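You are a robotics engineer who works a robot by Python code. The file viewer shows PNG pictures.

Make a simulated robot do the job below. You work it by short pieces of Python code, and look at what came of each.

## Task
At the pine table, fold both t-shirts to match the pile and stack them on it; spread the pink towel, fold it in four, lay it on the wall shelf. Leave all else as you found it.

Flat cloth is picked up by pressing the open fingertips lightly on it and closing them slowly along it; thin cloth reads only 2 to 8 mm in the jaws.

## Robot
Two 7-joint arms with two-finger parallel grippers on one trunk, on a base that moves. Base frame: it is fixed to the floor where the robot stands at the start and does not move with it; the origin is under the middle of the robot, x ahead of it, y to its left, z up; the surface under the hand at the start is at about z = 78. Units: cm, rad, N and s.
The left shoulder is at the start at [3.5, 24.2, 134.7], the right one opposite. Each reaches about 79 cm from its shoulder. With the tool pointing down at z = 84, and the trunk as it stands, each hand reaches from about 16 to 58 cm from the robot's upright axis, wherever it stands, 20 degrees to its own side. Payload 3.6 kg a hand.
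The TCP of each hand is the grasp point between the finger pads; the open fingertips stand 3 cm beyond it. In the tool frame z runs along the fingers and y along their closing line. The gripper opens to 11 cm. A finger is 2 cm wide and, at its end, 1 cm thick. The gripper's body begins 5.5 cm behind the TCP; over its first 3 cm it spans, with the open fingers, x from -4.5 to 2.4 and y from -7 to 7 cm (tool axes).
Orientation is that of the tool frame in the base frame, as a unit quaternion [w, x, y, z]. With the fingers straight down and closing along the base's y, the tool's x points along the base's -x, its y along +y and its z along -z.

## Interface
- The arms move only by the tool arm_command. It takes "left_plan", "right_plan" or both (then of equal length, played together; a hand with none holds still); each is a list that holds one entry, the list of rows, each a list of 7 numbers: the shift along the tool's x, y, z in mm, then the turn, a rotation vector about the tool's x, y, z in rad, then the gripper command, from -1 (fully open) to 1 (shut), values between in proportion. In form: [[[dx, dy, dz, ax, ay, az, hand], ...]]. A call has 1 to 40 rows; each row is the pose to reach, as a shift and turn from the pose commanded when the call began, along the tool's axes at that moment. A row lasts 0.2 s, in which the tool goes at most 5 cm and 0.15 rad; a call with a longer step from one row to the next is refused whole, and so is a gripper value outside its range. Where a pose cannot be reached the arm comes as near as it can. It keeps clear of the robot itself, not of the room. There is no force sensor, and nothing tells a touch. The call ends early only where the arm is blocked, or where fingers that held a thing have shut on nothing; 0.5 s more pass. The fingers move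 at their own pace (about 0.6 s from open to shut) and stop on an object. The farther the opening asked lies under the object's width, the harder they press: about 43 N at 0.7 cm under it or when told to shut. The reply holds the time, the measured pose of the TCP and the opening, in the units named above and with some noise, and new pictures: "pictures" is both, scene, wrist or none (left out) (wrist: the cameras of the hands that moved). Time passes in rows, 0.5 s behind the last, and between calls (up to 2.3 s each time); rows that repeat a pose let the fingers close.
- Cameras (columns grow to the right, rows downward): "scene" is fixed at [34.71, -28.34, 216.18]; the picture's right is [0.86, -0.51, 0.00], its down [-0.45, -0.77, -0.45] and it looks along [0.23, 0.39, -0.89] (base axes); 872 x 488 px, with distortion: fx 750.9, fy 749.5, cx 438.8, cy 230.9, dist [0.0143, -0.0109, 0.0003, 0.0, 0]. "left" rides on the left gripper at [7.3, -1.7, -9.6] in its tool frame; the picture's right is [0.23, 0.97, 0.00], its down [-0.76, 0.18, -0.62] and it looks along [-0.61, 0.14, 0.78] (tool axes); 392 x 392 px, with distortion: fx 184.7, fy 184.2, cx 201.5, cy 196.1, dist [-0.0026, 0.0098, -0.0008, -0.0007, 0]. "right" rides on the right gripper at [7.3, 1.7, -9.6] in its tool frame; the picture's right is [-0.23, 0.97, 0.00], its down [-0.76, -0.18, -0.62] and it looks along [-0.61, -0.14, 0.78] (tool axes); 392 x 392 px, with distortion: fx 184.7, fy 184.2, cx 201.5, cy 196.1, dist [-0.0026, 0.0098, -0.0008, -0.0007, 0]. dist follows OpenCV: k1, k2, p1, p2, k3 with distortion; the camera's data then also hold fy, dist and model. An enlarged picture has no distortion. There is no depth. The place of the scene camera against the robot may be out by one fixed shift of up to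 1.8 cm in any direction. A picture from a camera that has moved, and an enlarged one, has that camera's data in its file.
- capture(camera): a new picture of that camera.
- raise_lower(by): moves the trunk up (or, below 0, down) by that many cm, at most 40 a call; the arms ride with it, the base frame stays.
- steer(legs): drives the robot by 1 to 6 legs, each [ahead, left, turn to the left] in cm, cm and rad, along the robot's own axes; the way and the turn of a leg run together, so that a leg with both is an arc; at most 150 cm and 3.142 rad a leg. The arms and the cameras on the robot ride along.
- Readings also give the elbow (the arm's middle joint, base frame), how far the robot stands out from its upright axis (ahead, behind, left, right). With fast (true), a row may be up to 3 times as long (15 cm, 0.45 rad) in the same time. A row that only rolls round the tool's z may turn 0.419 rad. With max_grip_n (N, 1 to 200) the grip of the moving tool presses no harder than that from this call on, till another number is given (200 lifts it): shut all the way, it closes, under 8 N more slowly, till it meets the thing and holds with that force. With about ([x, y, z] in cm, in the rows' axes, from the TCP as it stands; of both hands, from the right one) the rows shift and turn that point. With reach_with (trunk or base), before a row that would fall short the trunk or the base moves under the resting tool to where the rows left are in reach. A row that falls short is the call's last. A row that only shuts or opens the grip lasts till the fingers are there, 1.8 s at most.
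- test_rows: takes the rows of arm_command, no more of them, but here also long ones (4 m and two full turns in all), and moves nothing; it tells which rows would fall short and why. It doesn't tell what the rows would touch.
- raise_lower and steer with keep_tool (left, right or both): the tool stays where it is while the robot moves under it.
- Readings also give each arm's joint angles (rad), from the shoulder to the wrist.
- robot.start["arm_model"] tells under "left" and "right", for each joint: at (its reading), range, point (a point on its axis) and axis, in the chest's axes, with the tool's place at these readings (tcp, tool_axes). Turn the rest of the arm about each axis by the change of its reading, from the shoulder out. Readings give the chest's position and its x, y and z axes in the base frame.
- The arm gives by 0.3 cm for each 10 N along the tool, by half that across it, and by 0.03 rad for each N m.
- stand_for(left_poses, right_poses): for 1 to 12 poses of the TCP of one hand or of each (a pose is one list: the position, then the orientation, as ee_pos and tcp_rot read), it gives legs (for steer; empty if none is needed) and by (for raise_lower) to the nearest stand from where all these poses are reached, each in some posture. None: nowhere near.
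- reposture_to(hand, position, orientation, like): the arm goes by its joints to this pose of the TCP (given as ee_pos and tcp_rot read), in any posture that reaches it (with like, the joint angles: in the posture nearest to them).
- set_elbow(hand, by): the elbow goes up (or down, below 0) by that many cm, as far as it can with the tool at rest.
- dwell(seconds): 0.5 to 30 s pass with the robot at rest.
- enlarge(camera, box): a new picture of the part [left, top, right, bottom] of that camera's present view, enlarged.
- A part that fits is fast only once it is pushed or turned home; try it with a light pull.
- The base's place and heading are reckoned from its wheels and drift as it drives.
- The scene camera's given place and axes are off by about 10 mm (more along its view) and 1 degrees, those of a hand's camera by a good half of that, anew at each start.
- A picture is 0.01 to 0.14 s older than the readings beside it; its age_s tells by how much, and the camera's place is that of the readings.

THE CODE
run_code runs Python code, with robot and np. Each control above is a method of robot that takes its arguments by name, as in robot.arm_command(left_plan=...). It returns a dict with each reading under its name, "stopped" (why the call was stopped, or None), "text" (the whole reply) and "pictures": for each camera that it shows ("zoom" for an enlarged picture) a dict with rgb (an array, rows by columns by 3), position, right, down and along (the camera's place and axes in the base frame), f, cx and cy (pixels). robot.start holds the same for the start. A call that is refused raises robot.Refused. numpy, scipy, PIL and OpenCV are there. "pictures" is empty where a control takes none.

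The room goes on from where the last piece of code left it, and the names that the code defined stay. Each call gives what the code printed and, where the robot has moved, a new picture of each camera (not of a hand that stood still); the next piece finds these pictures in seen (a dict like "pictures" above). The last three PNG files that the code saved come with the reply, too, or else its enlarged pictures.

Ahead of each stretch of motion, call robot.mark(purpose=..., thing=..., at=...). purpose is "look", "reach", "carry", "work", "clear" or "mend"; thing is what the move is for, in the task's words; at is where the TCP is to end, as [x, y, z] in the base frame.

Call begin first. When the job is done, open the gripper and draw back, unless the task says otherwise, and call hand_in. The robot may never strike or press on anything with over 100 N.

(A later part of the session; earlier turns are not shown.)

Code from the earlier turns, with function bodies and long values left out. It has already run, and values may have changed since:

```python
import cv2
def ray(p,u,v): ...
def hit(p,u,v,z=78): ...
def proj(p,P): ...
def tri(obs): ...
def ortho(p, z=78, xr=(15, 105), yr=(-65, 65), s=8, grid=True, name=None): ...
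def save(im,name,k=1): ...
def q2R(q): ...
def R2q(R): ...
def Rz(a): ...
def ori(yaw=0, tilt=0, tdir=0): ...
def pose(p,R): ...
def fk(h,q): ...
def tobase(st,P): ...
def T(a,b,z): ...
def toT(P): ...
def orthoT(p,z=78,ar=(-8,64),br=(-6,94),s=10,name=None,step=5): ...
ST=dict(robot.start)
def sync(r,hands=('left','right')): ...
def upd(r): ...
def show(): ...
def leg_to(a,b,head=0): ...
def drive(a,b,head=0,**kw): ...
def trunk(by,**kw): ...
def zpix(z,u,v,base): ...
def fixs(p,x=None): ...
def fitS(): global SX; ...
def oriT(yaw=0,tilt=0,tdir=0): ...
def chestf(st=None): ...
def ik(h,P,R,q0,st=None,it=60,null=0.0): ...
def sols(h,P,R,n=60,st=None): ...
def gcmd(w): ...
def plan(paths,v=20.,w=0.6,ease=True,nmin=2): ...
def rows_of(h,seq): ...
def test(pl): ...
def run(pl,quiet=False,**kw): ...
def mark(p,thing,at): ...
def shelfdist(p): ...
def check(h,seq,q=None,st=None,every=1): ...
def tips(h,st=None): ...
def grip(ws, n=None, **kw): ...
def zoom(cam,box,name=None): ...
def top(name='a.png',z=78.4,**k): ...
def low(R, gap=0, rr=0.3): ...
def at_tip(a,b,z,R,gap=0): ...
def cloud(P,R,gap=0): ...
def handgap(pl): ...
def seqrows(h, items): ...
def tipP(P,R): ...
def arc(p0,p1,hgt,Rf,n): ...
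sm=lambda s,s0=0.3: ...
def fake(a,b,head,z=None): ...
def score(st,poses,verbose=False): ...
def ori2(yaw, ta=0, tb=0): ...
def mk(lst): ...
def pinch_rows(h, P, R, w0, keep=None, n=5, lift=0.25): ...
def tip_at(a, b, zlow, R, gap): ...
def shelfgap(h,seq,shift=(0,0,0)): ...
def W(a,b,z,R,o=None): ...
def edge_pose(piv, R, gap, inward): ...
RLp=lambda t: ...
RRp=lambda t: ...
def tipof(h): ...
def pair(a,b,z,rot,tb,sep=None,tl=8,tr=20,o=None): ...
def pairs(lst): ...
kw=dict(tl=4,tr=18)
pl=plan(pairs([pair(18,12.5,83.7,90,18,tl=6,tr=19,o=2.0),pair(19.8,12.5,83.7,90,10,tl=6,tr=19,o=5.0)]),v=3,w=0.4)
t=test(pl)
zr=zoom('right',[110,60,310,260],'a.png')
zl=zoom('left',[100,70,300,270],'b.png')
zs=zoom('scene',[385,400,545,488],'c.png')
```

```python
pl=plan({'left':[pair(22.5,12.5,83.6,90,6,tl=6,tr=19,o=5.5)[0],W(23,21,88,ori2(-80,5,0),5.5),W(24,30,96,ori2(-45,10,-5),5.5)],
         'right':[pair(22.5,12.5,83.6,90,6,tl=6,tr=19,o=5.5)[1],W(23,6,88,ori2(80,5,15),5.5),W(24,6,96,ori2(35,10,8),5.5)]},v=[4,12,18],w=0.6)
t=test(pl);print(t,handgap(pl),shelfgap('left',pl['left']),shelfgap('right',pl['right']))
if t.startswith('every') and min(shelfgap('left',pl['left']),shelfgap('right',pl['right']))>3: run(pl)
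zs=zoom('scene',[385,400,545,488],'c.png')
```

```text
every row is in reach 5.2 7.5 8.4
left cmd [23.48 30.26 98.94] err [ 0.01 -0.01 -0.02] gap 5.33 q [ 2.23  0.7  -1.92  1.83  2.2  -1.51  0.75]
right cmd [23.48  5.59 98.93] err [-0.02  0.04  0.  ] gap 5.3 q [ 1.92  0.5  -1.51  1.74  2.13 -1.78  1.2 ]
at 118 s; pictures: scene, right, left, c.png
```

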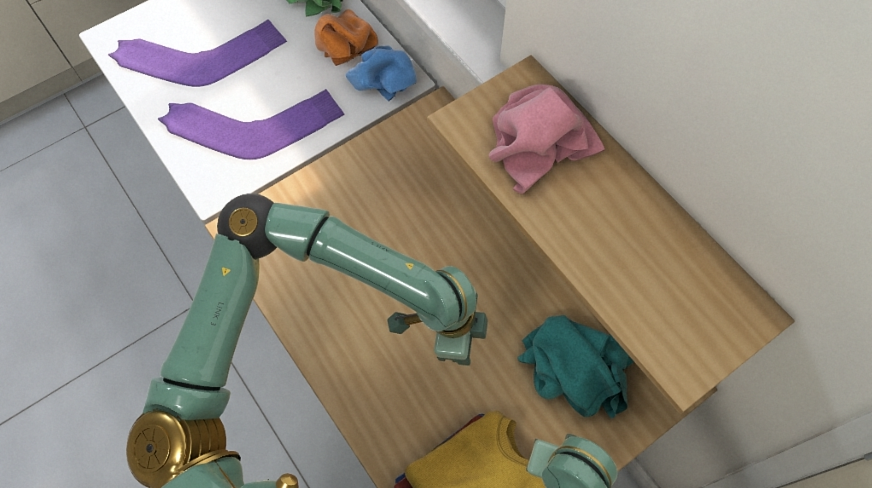

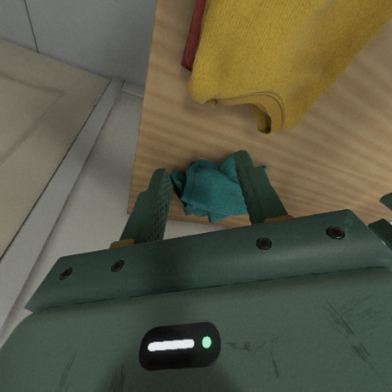

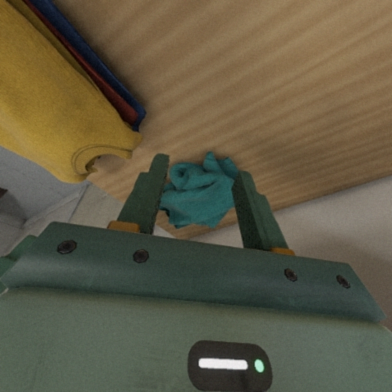

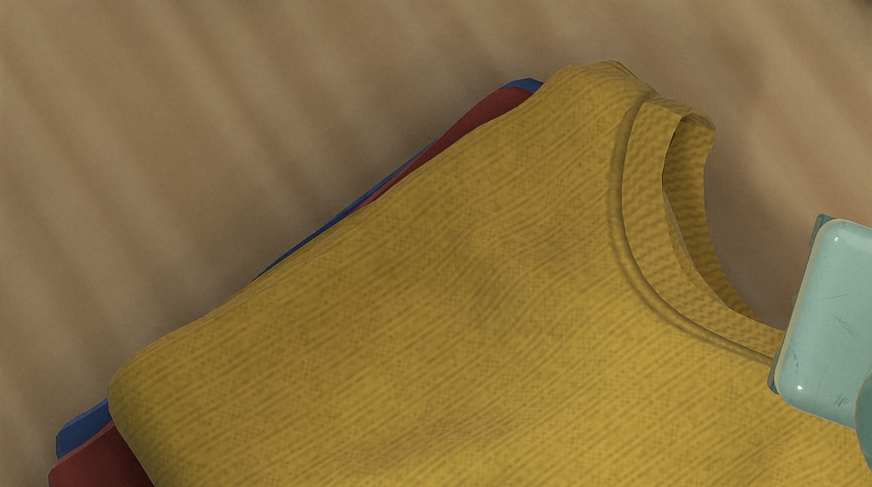

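```python
zs=zoom('scene',[385,400,565,488]);zr=zoom('right',[160,0,392,232]);zl=zoom('left',[0,0,200,200])
orthoT(zs,z=83.5,ar=(-2,32),br=(-2,28),s=20,step=2,name='a.png');orthoT(zr,z=83.5,ar=(-2,32),br=(-2,28),s=20,step=2,name='b.png');orthoT(zl,z=83.5,ar=(-2,32),br=(-2,28),s=20,step=2,name='c.png');
```

```text
at 118 s; pictures: a.png, b.png, c.png
```

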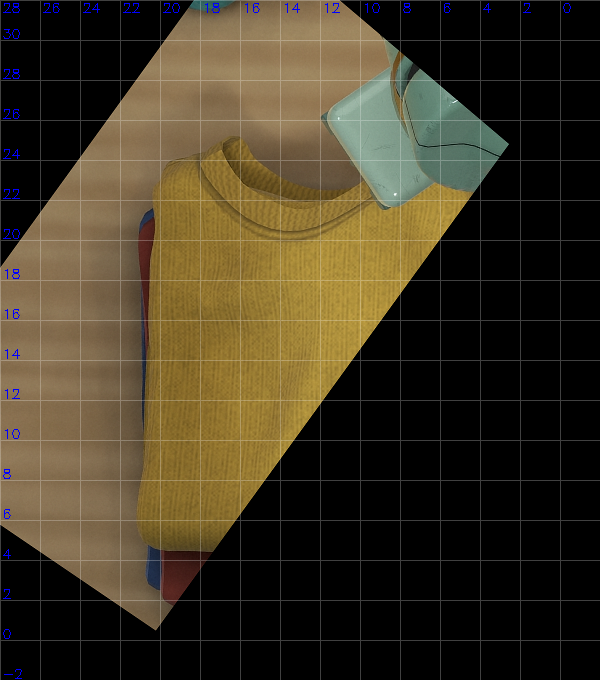

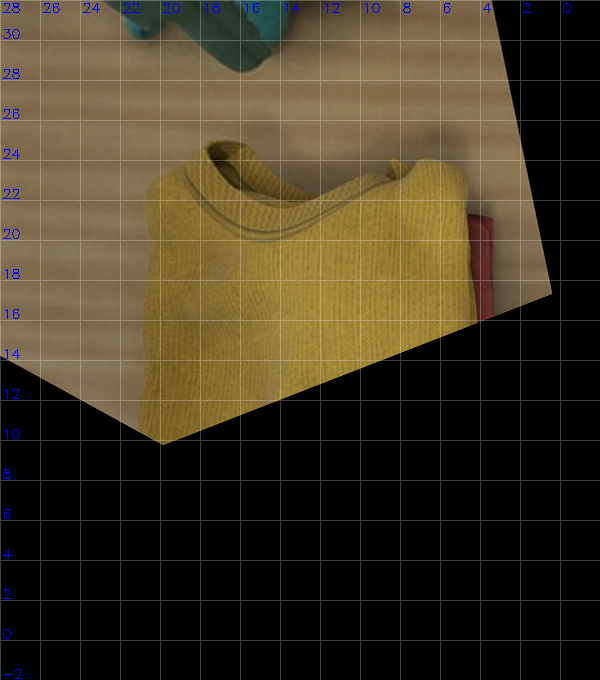

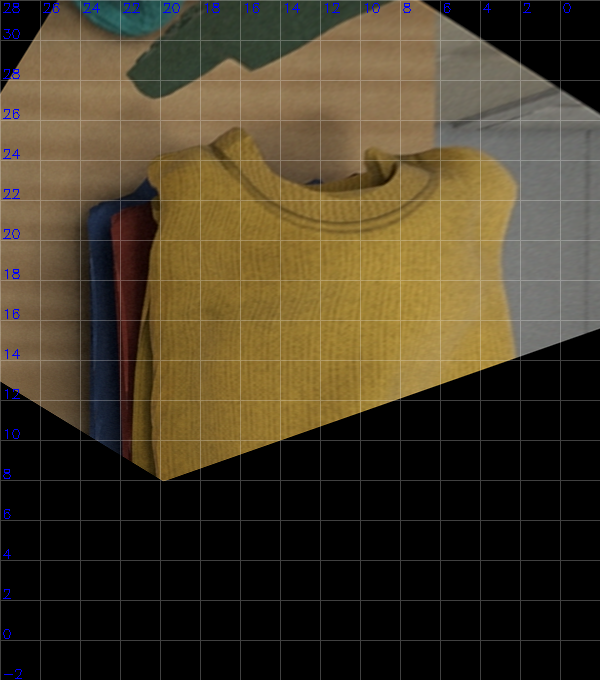

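```python
mark('mend','yellow t-shirt',T(8,12.6,86))
R0=ori2(0,0,0)
pl=plan({'right':[W(13,11.5,88,ori2(8,2,2),8),W(11.5,12.6,83.0,R0,8)]},v=[20,7])
t=test(pl);print(t,handgap(pl))
if t.startswith('every') and run(pl):
    run(plan({'right':[W(9.7,12.6,83.0,R0,8)]},v=3))
zs=zoom('scene',[385,400,545,488],'c.png');zl=zoom('left',[0,0,200,200]);orthoT(zl,z=83.5,ar=(-2,32),br=(-2,28),s=20,step=2,name='b.png');
```

```text
every row is in reach 6.7
right cmd [11.5 12.6 86. ] err [ 0.08 -0.    0.21] gap 7.9 q [ 1.85  0.24 -1.81  1.89  2.03 -1.61  2.12]
right cmd [ 9.7 12.6 86. ] err [0.15 0.02 0.17] gap 7.9 q [ 1.86  0.24 -1.82  1.96  2.01 -1.59  2.18]
at 122 s; pictures: scene, right, c.png, b.png
```

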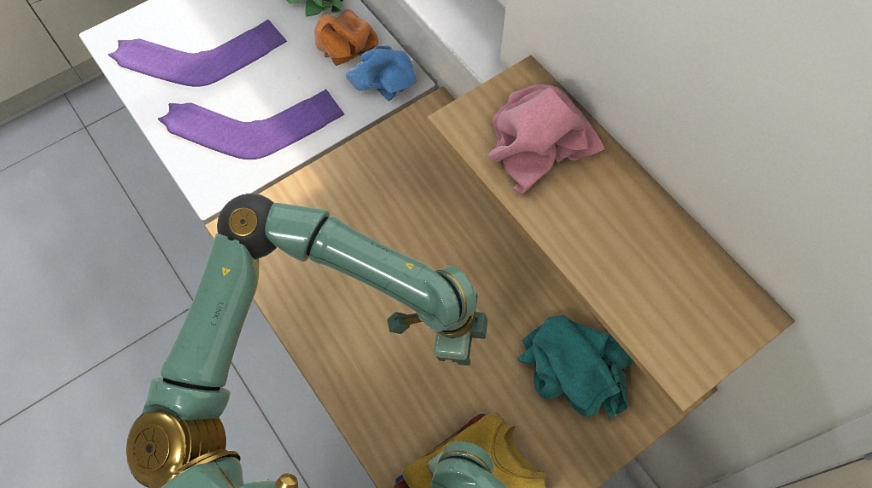

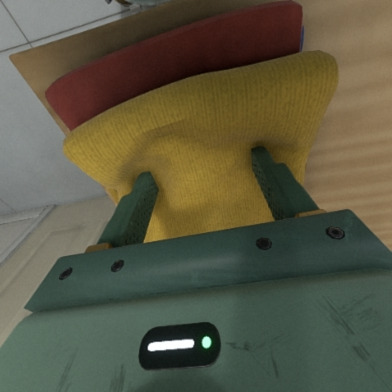

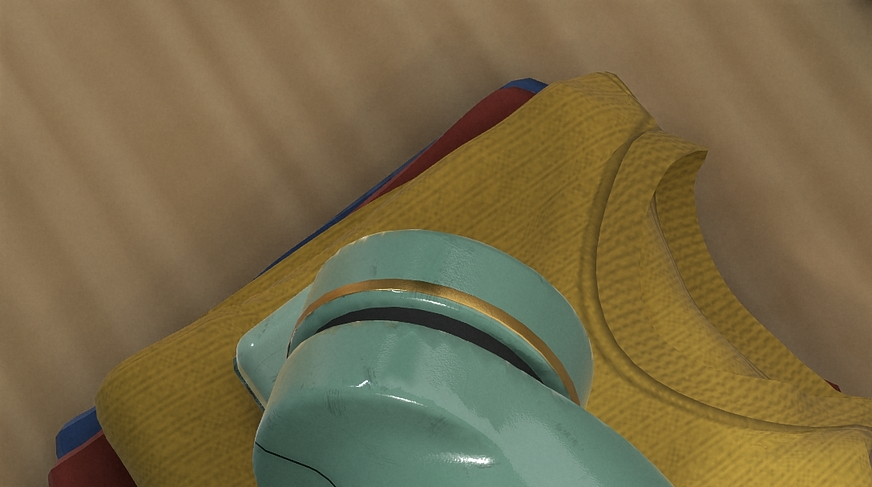

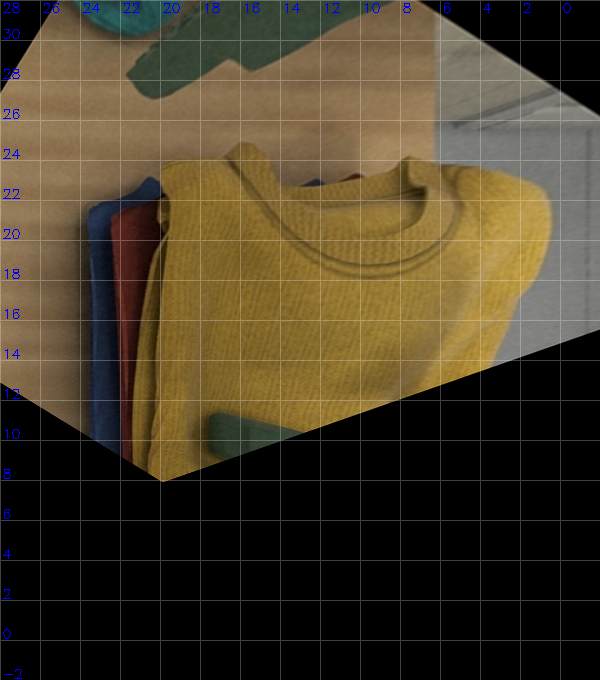

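```python
run(plan({'right':[W(8.0,12.6,83.1,R0,8),W(8.0,12.6,86.5,R0,8),W(12,9,95,ori2(10,5,0),8)]},v=[3,6,15]))
zs=zoom('scene',[385,400,545,488],'c.png');zl=zoom('left',[0,0,200,200],'a.png');zr=zoom('right',[60,0,392,300],'b.png')
```

```text
right cmd [11.74  9.   97.99] err [-0.    0.03 -0.02] gap 7.9 q [ 2.11  0.39 -1.68  2.03  2.29 -1.75  1.98]
at 125 s; pictures: scene, right, c.png, a.png, b.png
```

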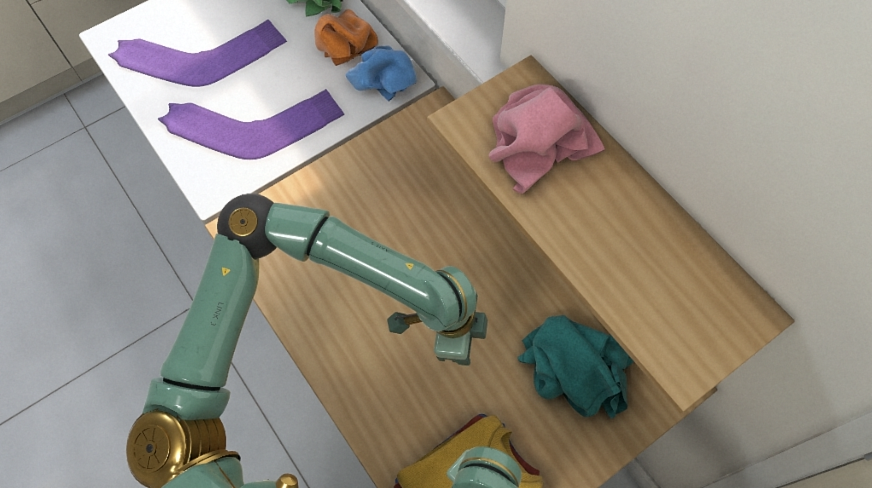

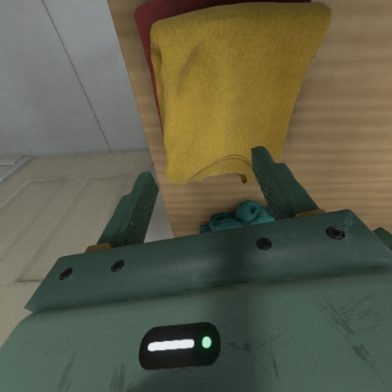

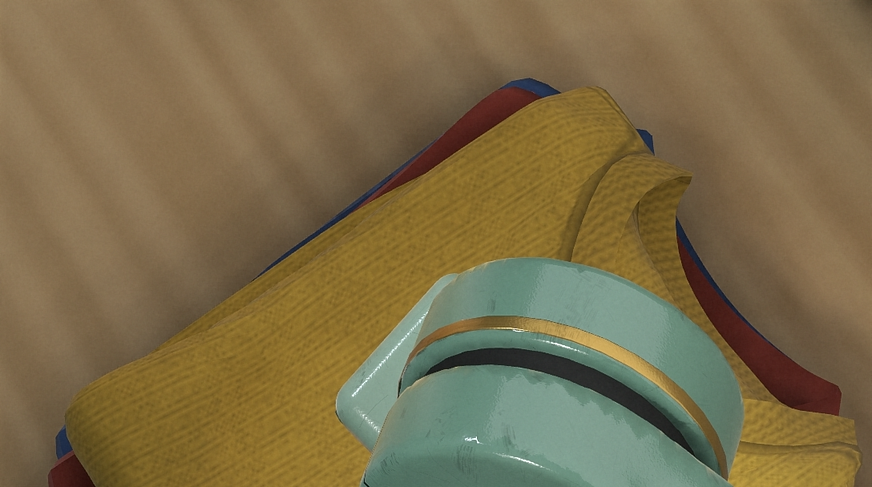

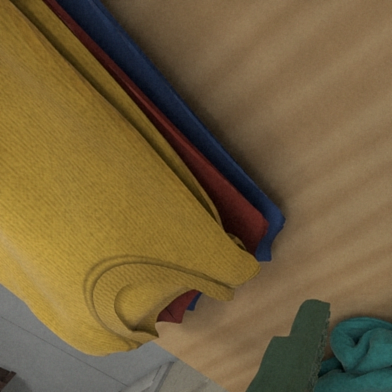

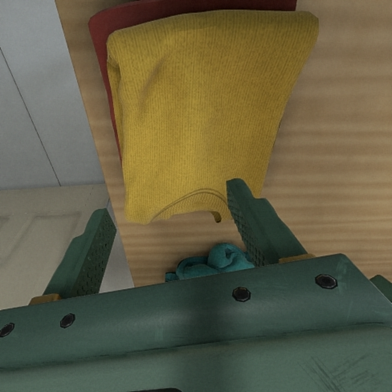

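```python
zs=zoom('scene',[505,310,650,425],'a.png');zl=zoom('left',[155,140,250,235]);save(zl['rgb'],'b.png',2)
def enh(z,name,k=1):
    g=cv2.cvtColor(z['rgb'],cv2.COLOR_RGB2LAB);g[...,0]=cv2.createCLAHE(3.0,(4,4)).apply(g[...,0]);save(cv2.cvtColor(g,cv2.COLOR_LAB2RGB),name,k)
enh(zs,'a.png',1.5);enh(zl,'b.png',2)
```

```text
at 125 s; pictures: a.png, b.png
```

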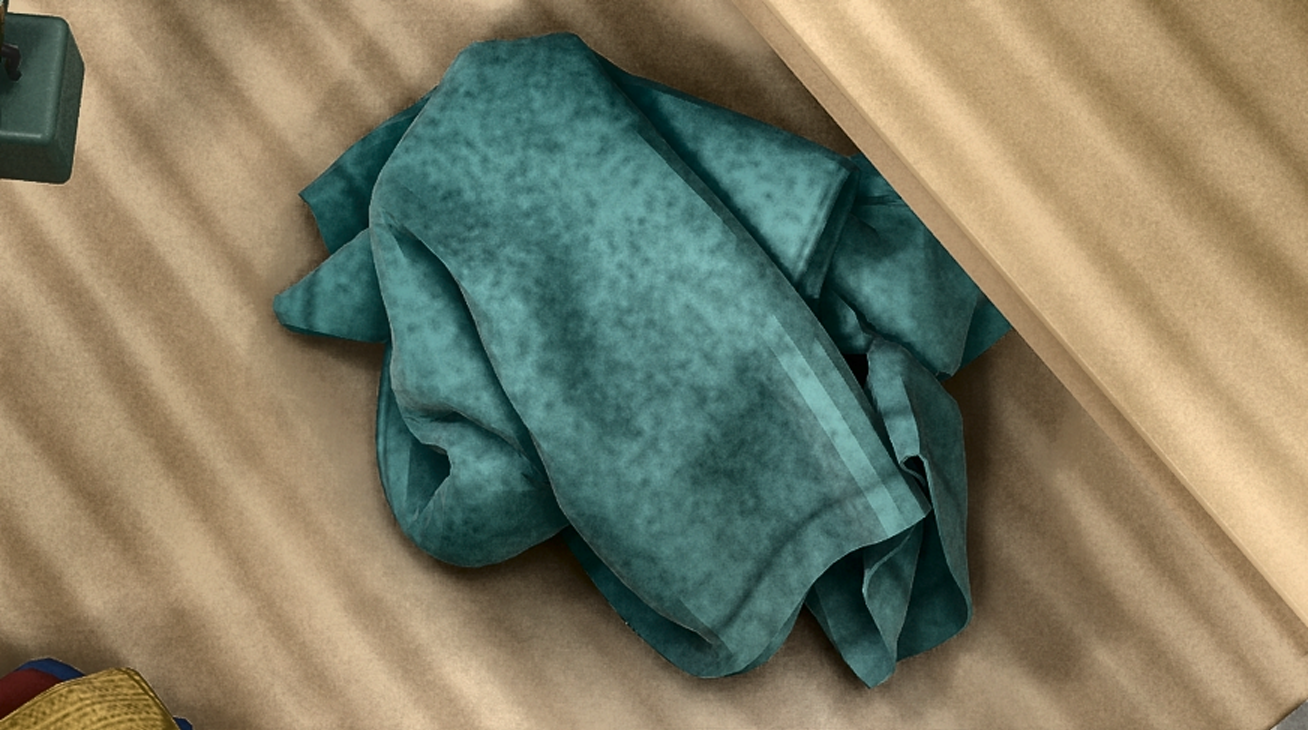

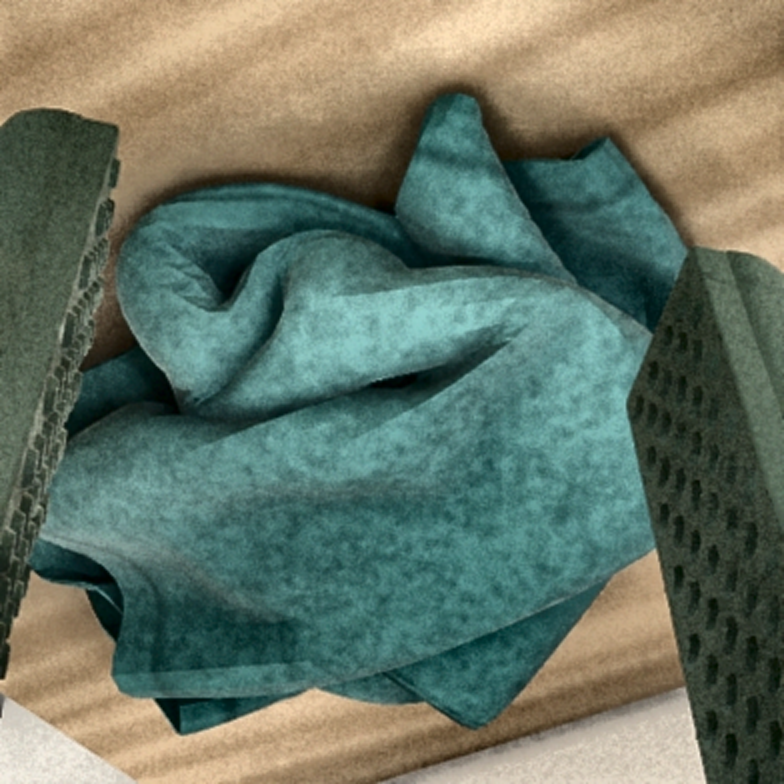

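```python
for nm,a_,b_ in(('corner',(930/1.5,512/1.5),(122/2,692/2)),('tipA',(275/1.5,303/1.5),(455/2,95/2)),('tipB',(300/1.5,190/1.5),(608/2,137/2)),('seam end',(852/1.5,160/1.5),(485/2,727/2)),('hem notch',(815/1.5,580/1.5),(118/2,585/2))):
    X,e=tri([(zs,*a_),(zl,*b_)]);print(nm,toT(X),np.round(e,2))
```

```text
corner [43.64  9.52 83.84] [0. 0.]
tipA [34.11 25.9  78.72] [0.13 0.13]
tipB [36.93 28.24 78.72] [0.21 0.21]
seam end [48.24 18.43 85.46] [0.21 0.21]
hem notch [41.05 10.47 81.68] [0.65 0.65]
at 125 s; pictures: none, as the robot has not moved
```

```python
def aim(head,tilt,roll): return oriT(head+roll,tilt,head)
Rg=aim(50,55,90)
mark('reach','teal t-shirt',T(43,9.5,84.5))
pl=plan({'right':[W(24,5,92,aim(40,25,35),6),W(34,2,89.5,aim(50,48,75),4.5),W(40,4.5,86.5,Rg,4)],'left':[W(20,36,96,ori2(-45,12,-8),5.5),W(17,42,96,ori2(-45,15,-10),5.5),W(16,44,96,ori2(-45,15,-10),5.5)]},v=18,w=0.65)
t=test(pl);print(t,handgap(pl),shelfgap('right',pl['right']));check('right',pl['right'],every=4)
if t.startswith('every') and shelfgap('right',pl['right'])>3: run(pl)
zr=zoom('right',[130,90,310,270]);enh(zr,'a.png',2)
```

```text
every row is in reach 8.8 10.4
r [12.14  8.82 97.88] err 0.0 [ 2.1   0.39 -1.68  2.03  2.26 -1.76  1.94] marg 0.48 elb [  8.17 -20.04 119.28] shelf 28.3
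r [16.55  6.92 96.67] err 0.0 [ 1.93  0.51 -1.57  2.04  2.03 -1.79  1.43] marg 0.48 elb [  7.91 -23.32 114.53] shelf 26.2
r [21.4   4.87 95.22] err 0.0 [ 1.72  0.62 -1.41  1.99  1.81 -1.69  0.72] marg 0.52 elb [  6.42 -26.59 109.03] shelf 22.9
r [26.09  2.57 93.8 ] err 0.0 [ 1.52  0.72 -1.26  1.93  1.58 -1.45 -0.01] marg 0.59 elb [  4.03 -29.15 104.68] shelf 20.7
r [31.23  0.47 92.04] err 0.0 [ 1.36  0.76 -1.15  1.75  1.52 -1.09 -0.88] marg 0.76 elb [  2.09 -30.23 101.45] shelf 19.8
r [38.42  2.62 88.22] err 0.0 [ 1.28  0.56 -1.09  1.37  1.58 -0.83 -1.66] marg 0.97 elb [  4.23 -25.19  98.13] shelf 18.1
right cmd [38.42  2.62 88.22] err [ 0.05 -0.04 -0.  ] gap 4.06 q [ 1.26  0.55 -1.05  1.36  1.58 -0.85 -1.67]
left cmd [15.22 44.5  98.85] err [ 0.04 -0.03 -0.01] gap 5.33 q [ 2.29  1.33 -1.9   2.19  2.14 -1.59  0.57]
at 129 s; pictures: scene, right, left, a.png
```

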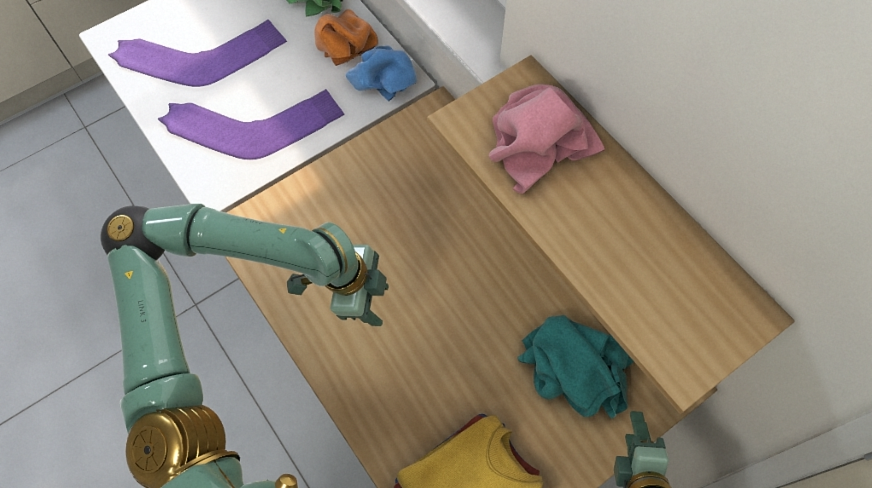

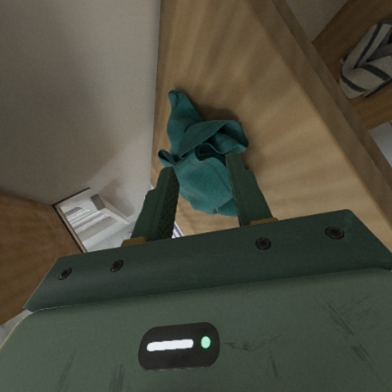

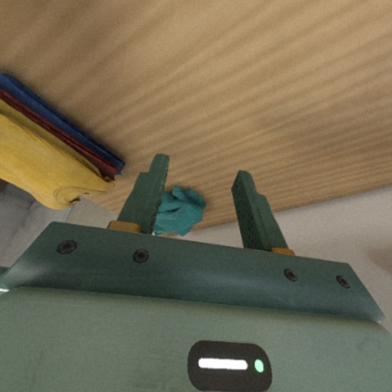

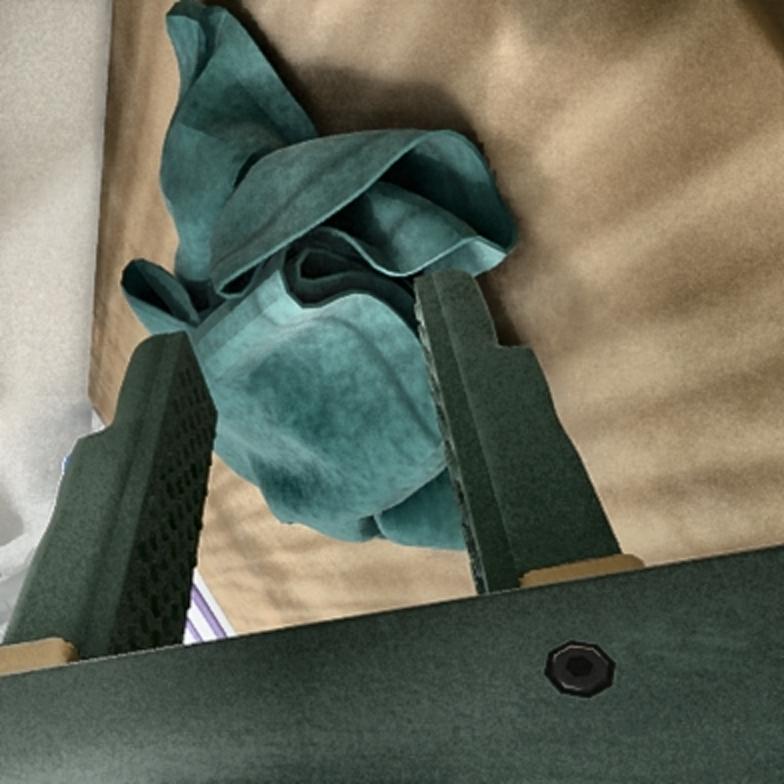

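```python
def up(z,name,k=2,clahe=True):
    # rotate a hand camera picture so that the world's up is up
    im=z['rgb']
    if clahe:
        g=cv2.cvtColor(im,cv2.COLOR_RGB2LAB);g[...,0]=cv2.createCLAHE(3.0,(4,4)).apply(g[...,0]);im=cv2.cvtColor(g,cv2.COLOR_LAB2RGB)
    save(im,name,k)
zr=zoom('right',[172,112,252,192]);up(zr,'a.png',2.5)
zs=zoom('scene',[570,350,650,425]);up(zs,'b.png',1.5)
```

```text
at 129 s; pictures: a.png, b.png
```

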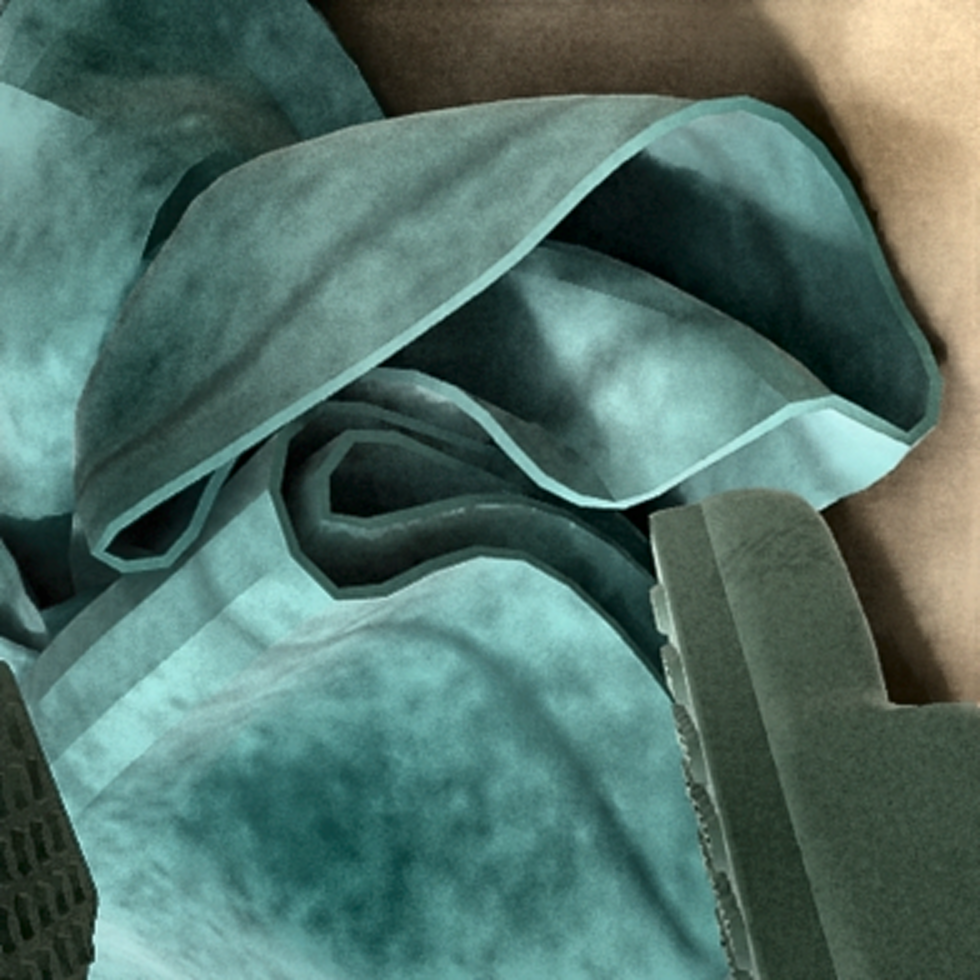

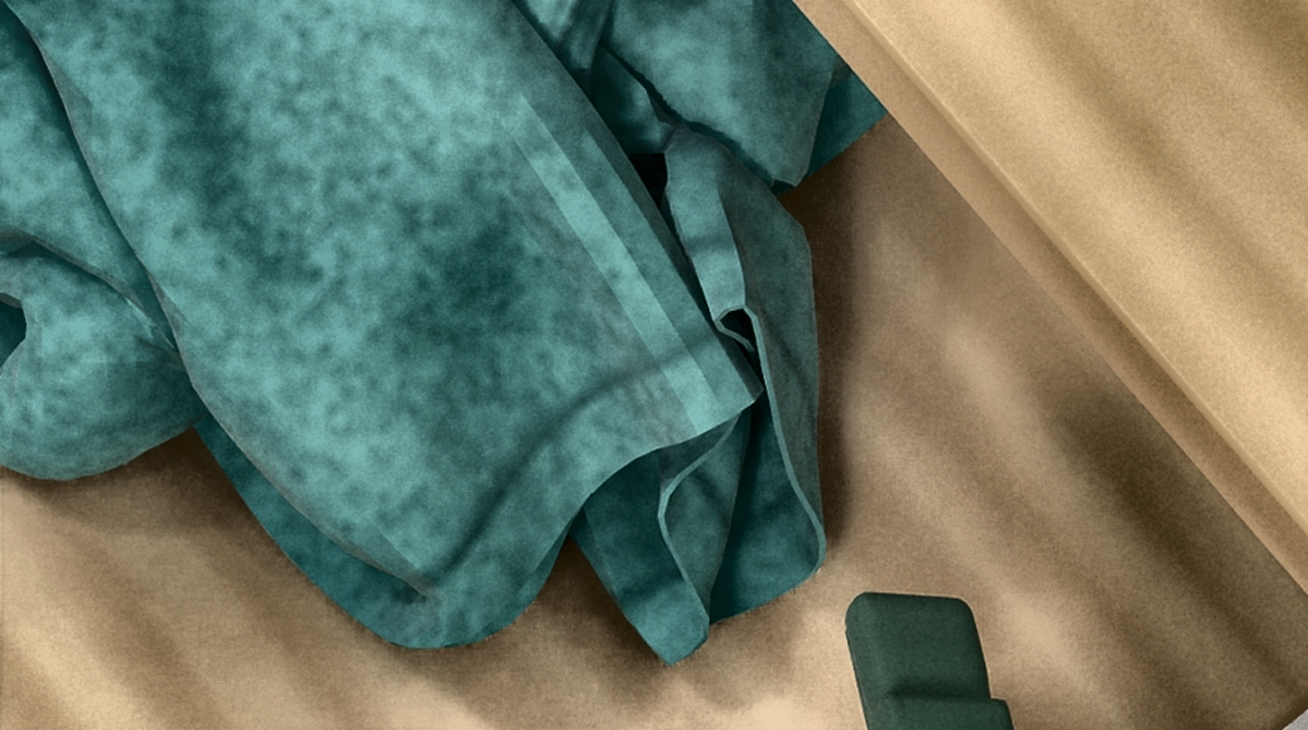

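```python
for nm,a_,b_ in(('tip',(670,662),(910,440)),('bend',(708,625),(830,400)),('near mid',(665,505),(620,500)),('far low',(825,550),(745,102)),('small loop',(725,318),(105,552)),('hem fold',(762,392),(278,450))):
    X,e=tri([(zs,a_[0]/1.5,a_[1]/1.5),(zr,b_[0]/2.5,b_[1]/2.5)]);print(nm,toT(X),np.round(e,2))
```

```text
tip [40.17  7.03 79.88] [0.15 0.15]
bend [40.92  7.1  80.34] [0.26 0.26]
near mid [41.41  9.18 81.29] [0.3 0.3]
far low [43.64  6.92 79.63] [0.46 0.46]
small loop [43.46 10.9  85.1 ] [0.13 0.13]
hem fold [43.4   9.59 83.72] [0.31 0.31]
at 129 s; pictures: none, as the robot has not moved
```

```python
mark('reach','teal t-shirt',T(42,6.6,81.5))
drive(-23,13.5,-0.3);show()
Rg=ori2(90,3,35)
pl=plan({'right':[W(43.5,4.5,85,ori2(115,18,38),5.5),W(42.1,6.0,82,Rg,5.8)]},v=12,w=0.6)
t=test(pl);print(t,shelfgap('right',pl['right']))
if ST['stopped'] is None and t.startswith('every') and shelfgap('right',pl['right'])>3: run(pl)
zr=zoom('right',[120,90,290,260]);up(zr,'a.png',2);zs=zoom('scene',[560,350,670,450]);up(zs,'b.png',1)
```

```text
left T [22.25 44.42 98.92] gap 5.33 q [ 2.29  1.33 -1.9   2.19  2.14 -1.59  0.57] elbT [ -3.66  67.38 114.8 ]
right T [45.48  2.55 88.34] gap 4.06 q [ 1.26  0.55 -1.05  1.36  1.57 -0.85 -1.67] elbT [ 11.18 -25.05  97.79]
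base T [-23.32  13.77] head -0.4 chest [-15.2   13.59 111.26] bow 12.8 t 131.0 stopped None
every row is in reach 6.3
right cmd [41.94  4.28 84.45] err [ 0.05 -0.   -0.01] gap 5.64 q [ 1.44  0.36 -1.2   0.99  2.1  -1.45 -0.67]
at 134 s; pictures: scene, right, left, a.png, b.png
```

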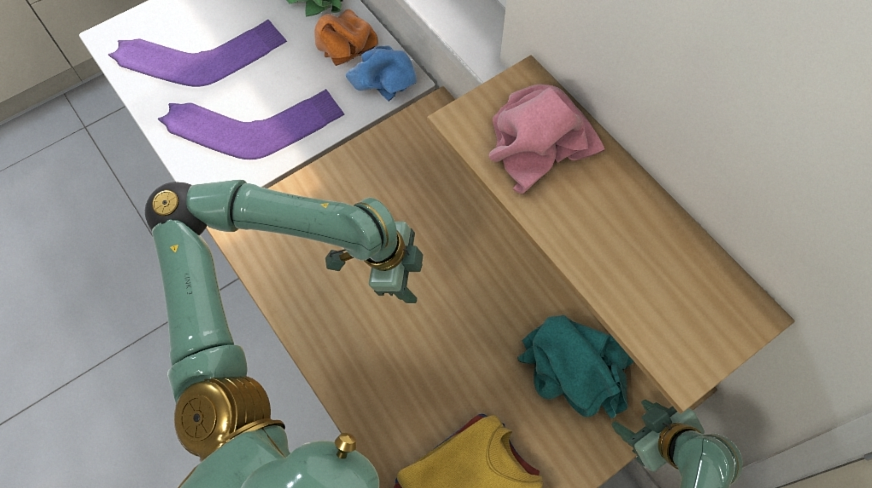

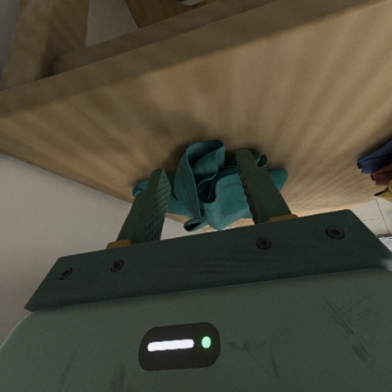

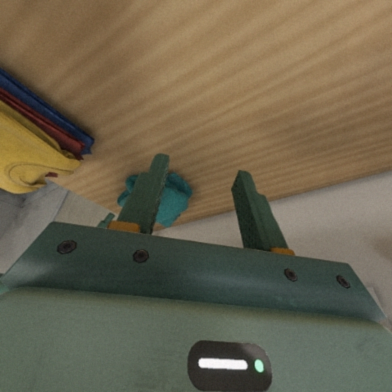

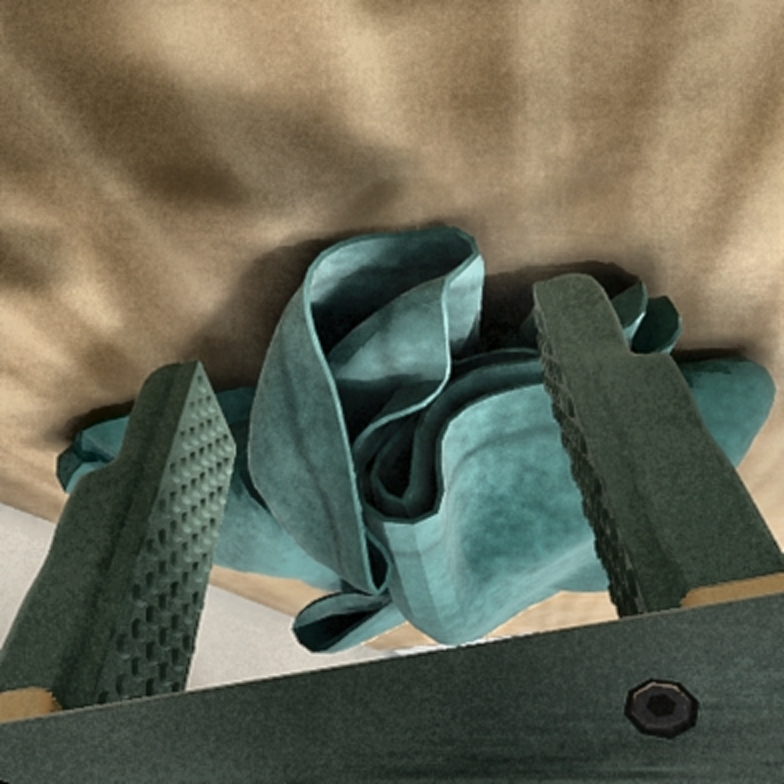

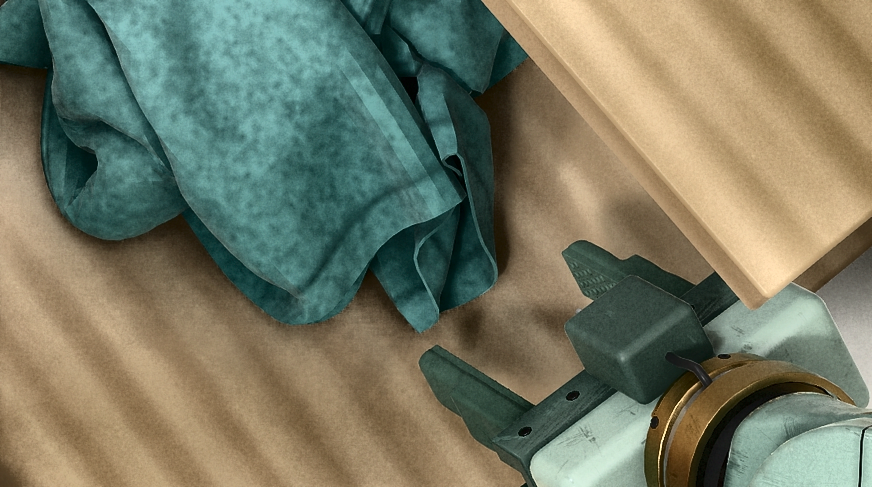

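```python
for uv in((312,268),(400,230),(470,236)): print(toT(hit(zr,uv[0]/2,uv[1]/2,78.4)),toT(hit(zr,uv[0]/2,uv[1]/2,79)))
X,e=tri([(zs,422,332),(zr,478/2,245/2)]);print(toT(X),e)
print(toT(tips('right')));print(proj(zs,tips('right')));print(2*proj(zr,tips('right')))
```

```text
[43.65  8.27 78.4 ] [43.41  7.32 79.  ]
[41.61  7.58 78.4 ] [41.5   6.68 79.  ]
[40.29  8.3  78.4 ] [40.26  7.36 79.  ]
[40.29  6.96 79.55] [0.18225979943047813, 0.18225979943051399]
[[44.94  5.08 81.51]
 [44.95  6.72 82.66]
 [39.31  5.26 81.31]
 [39.32  6.9  82.45]]
[[559.54 290.56]
 [536.78 246.59]
 [440.17 379.3 ]
 [416.8  335.2 ]]
[[197.02 350.04]
 [236.06 444.47]
 [532.81 278.23]
 [546.23 383.75]]
at 134 s; pictures: none, as the robot has not moved
```

```python
mark('reach','teal t-shirt',T(41.9,7.3,81.4))
Pg=tip_at(42.0,9.0,78.15,Rg,5.2)
pl=plan({'right':[(Pg,Rg,5.2)]},v=6)
if run(pl):
    mark('work','teal t-shirt',Pg);grip({'right':0})
zr=zoom('right',[120,90,290,260]);up(zr,'a.png',2);zs=zoom('scene',[560,350,670,450]);up(zs,'b.png',1)
```

```text
right cmd [41.84  7.28 81.2 ] err [ 0.02 -0.03  0.04] gap 5.33 q [ 1.39  0.28 -1.21  0.9   2.03 -1.38 -0.72]
right cmd [41.84  7.28 81.2 ] err [ 0.03  0.03 -0.08] gap 0.31 q [ 1.39  0.27 -1.21  0.9   2.03 -1.38 -0.73]
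at 139 s; pictures: scene, right, a.png, b.png
```

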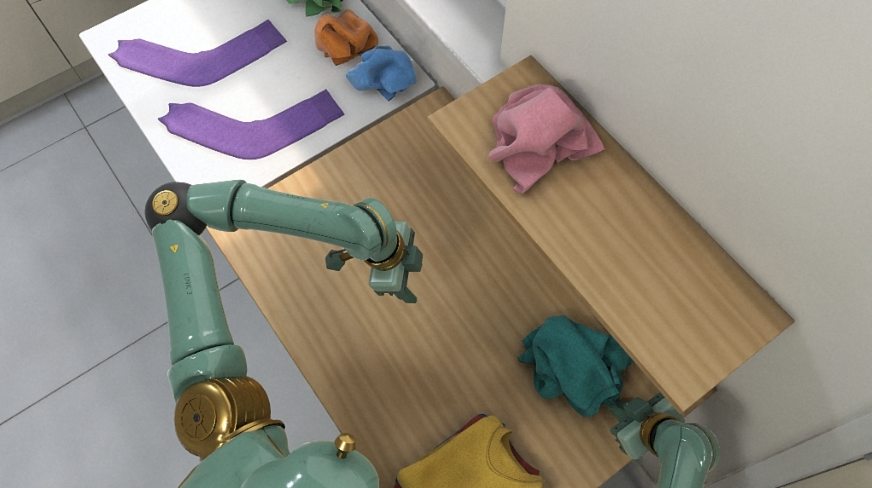

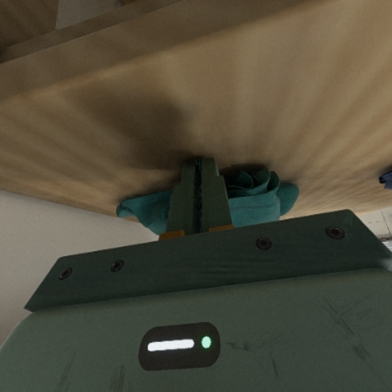

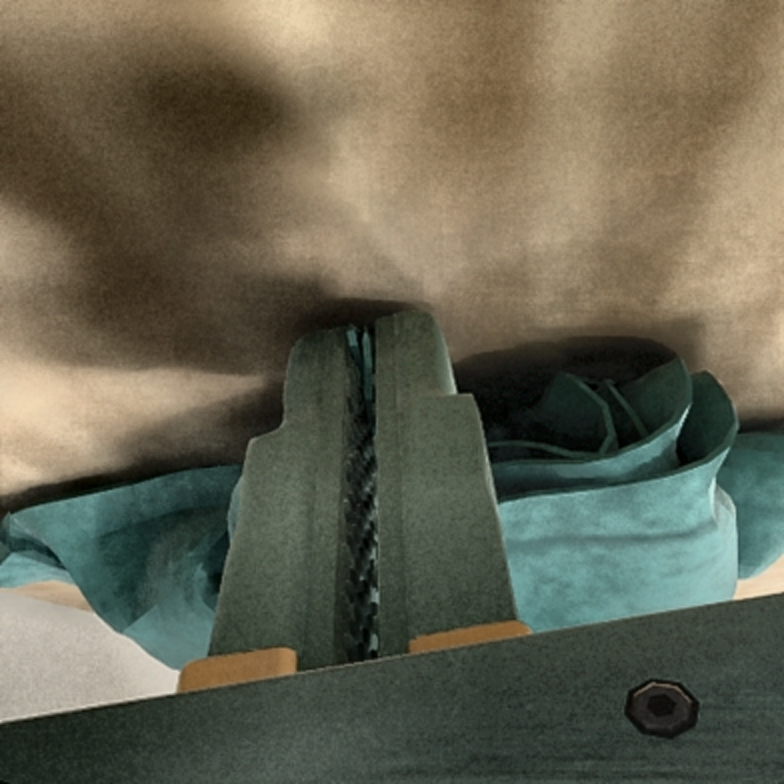

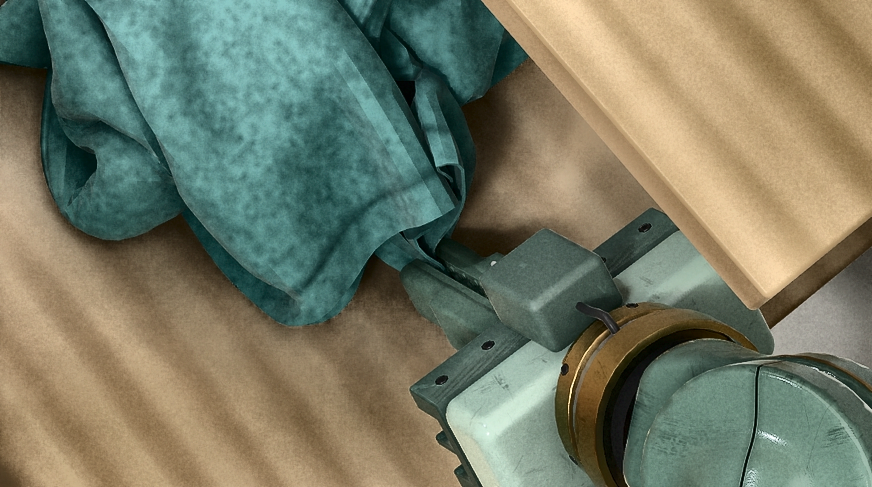

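```python
mark('carry','teal t-shirt',T(16,42,135))
pl=plan({'right':[W(41.5,10,84,ori2(90,10,35)),W(39,17,91,ori2(90,32,30))]},v=14,w=0.6)
t=test(pl);print(t,shelfgap('right',pl['right']));check('right',pl['right'][-1:])
if t.startswith('every') and shelfgap('right',pl['right'])>3.5 and run(pl):
    drive(-25,50,0);show()
```

```text
every row is in reach 1.3
r [37.41 15.73 93.2 ] err 0.0 [ 1.58  0.35 -1.41  1.66  1.27 -1.25  0.3 ] marg 0.76 elb [ 16.18 -18.96 104.85] shelf 11.5
at 139 s; pictures: scene
```

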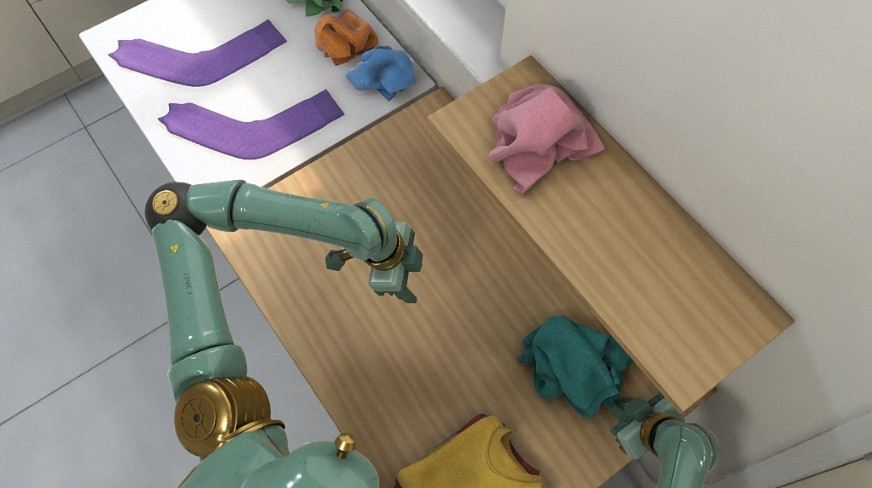

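```python
pl=plan({'right':[W(41,9.5,81,ori2(90,22,35)),W(39,14,85,ori2(90,38,32)),W(38,18,89,ori2(90,42,30))]},v=14,w=0.6)
t=test(pl);print(t,shelfgap('right',pl['right']));check('right',pl['right'][-1:])
if t.startswith('every') and shelfgap('right',pl['right'])>3.5 and run(pl):
    drive(-25,50,0);show()
```

```text
every row is in reach 6.9
r [35.99 16.89 90.93] err 0.0 [ 1.45  0.32 -1.41  1.76  0.93 -1.35  0.53] marg 0.72 elb [ 15.39 -17.96 100.97] shelf 16.9
right cmd [35.99 16.89 90.93] err [ 0.07  0.02 -0.08] gap 0.31 q [ 1.4   0.31 -1.35  1.76  0.93 -1.38  0.49]
left T [20.48 81.49 98.85] gap 5.33 q [ 2.29  1.33 -1.9   2.19  2.14 -1.59  0.57] elbT [ -5.72 104.18 114.79]
right T [34.46 54.03 90.87] gap 0.31 q [ 1.4   0.31 -1.35  1.76  0.93 -1.38  0.49] elbT [13.69 19.3  99.8 ]
base T [-24.95  50.18] head 0.2 chest [-16.72  50.32 111.29] bow 12.8 t 144.2 stopped None
at 144 s; pictures: scene, right, left
```

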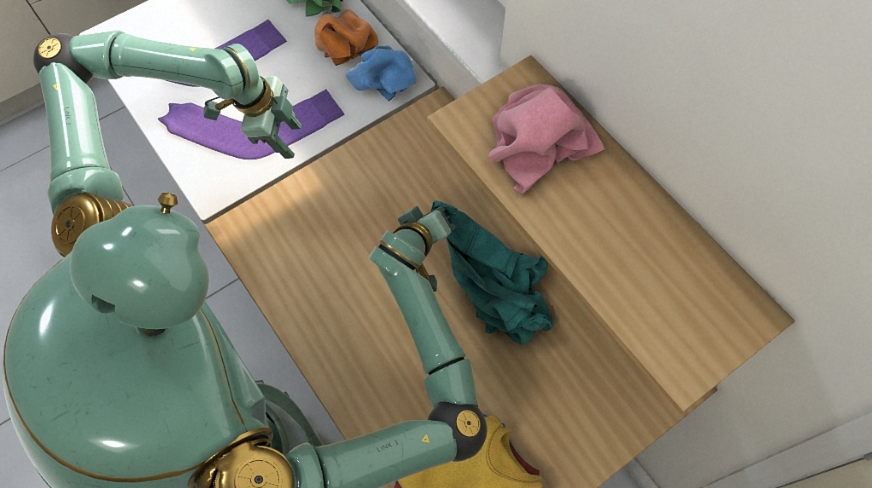

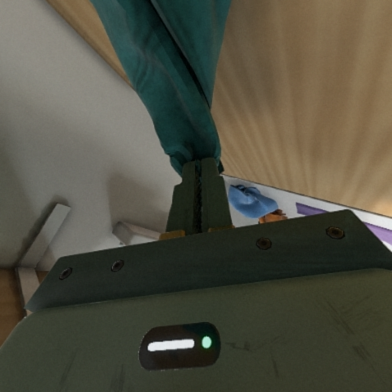

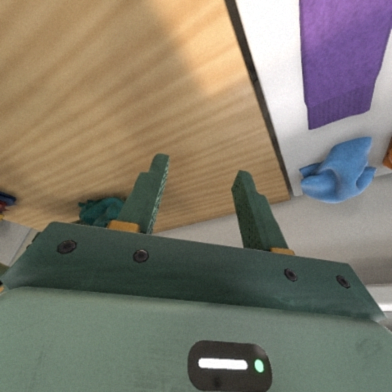

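```python
pl=plan({'right':[W(29,54,97,ori2(90,30,32)),W(23,52,106,ori2(90,15,38)),W(21,50,113,ori2(90,10,45))]},v=16,w=0.6)
t=test(pl);print(t,shelfgap('right',pl['right']));check('right',pl['right'][-1:])
if t.startswith('every') and shelfgap('right',pl['right'])>3.5 and run(pl):
    trunk(24);show()
```

```text
every row is in reach 7.6
r [ 20.48  47.91 115.09] err 0.0 [ 1.83  0.61 -1.    2.    2.2  -1.54  0.42] marg 0.51 elb [ 12.21  10.4  113.33] shelf 24.7
right cmd [ 20.48  47.91 115.09] err [ 0.01 -0.11 -0.01] gap 0.31 q [ 1.8   0.59 -0.96  2.    2.2  -1.57  0.44]
left T [ 20.47  81.39 122.81] gap 5.33 q [ 1.62  1.18 -1.39  1.94  2.12 -1.74  0.55] elbT [ -6.78 102.17 135.7 ]
right T [ 20.56  47.8  139.04] gap 0.31 q [ 1.67  0.56 -1.08  1.75  2.23 -1.5   0.19] elbT [  6.42  11.69 138.1 ]
base T [-24.95  50.15] head 0.2 chest [-23.18  50.23 135.13] bow 2.4 t 150.7 stopped None
at 151 s; pictures: scene, right, left
```

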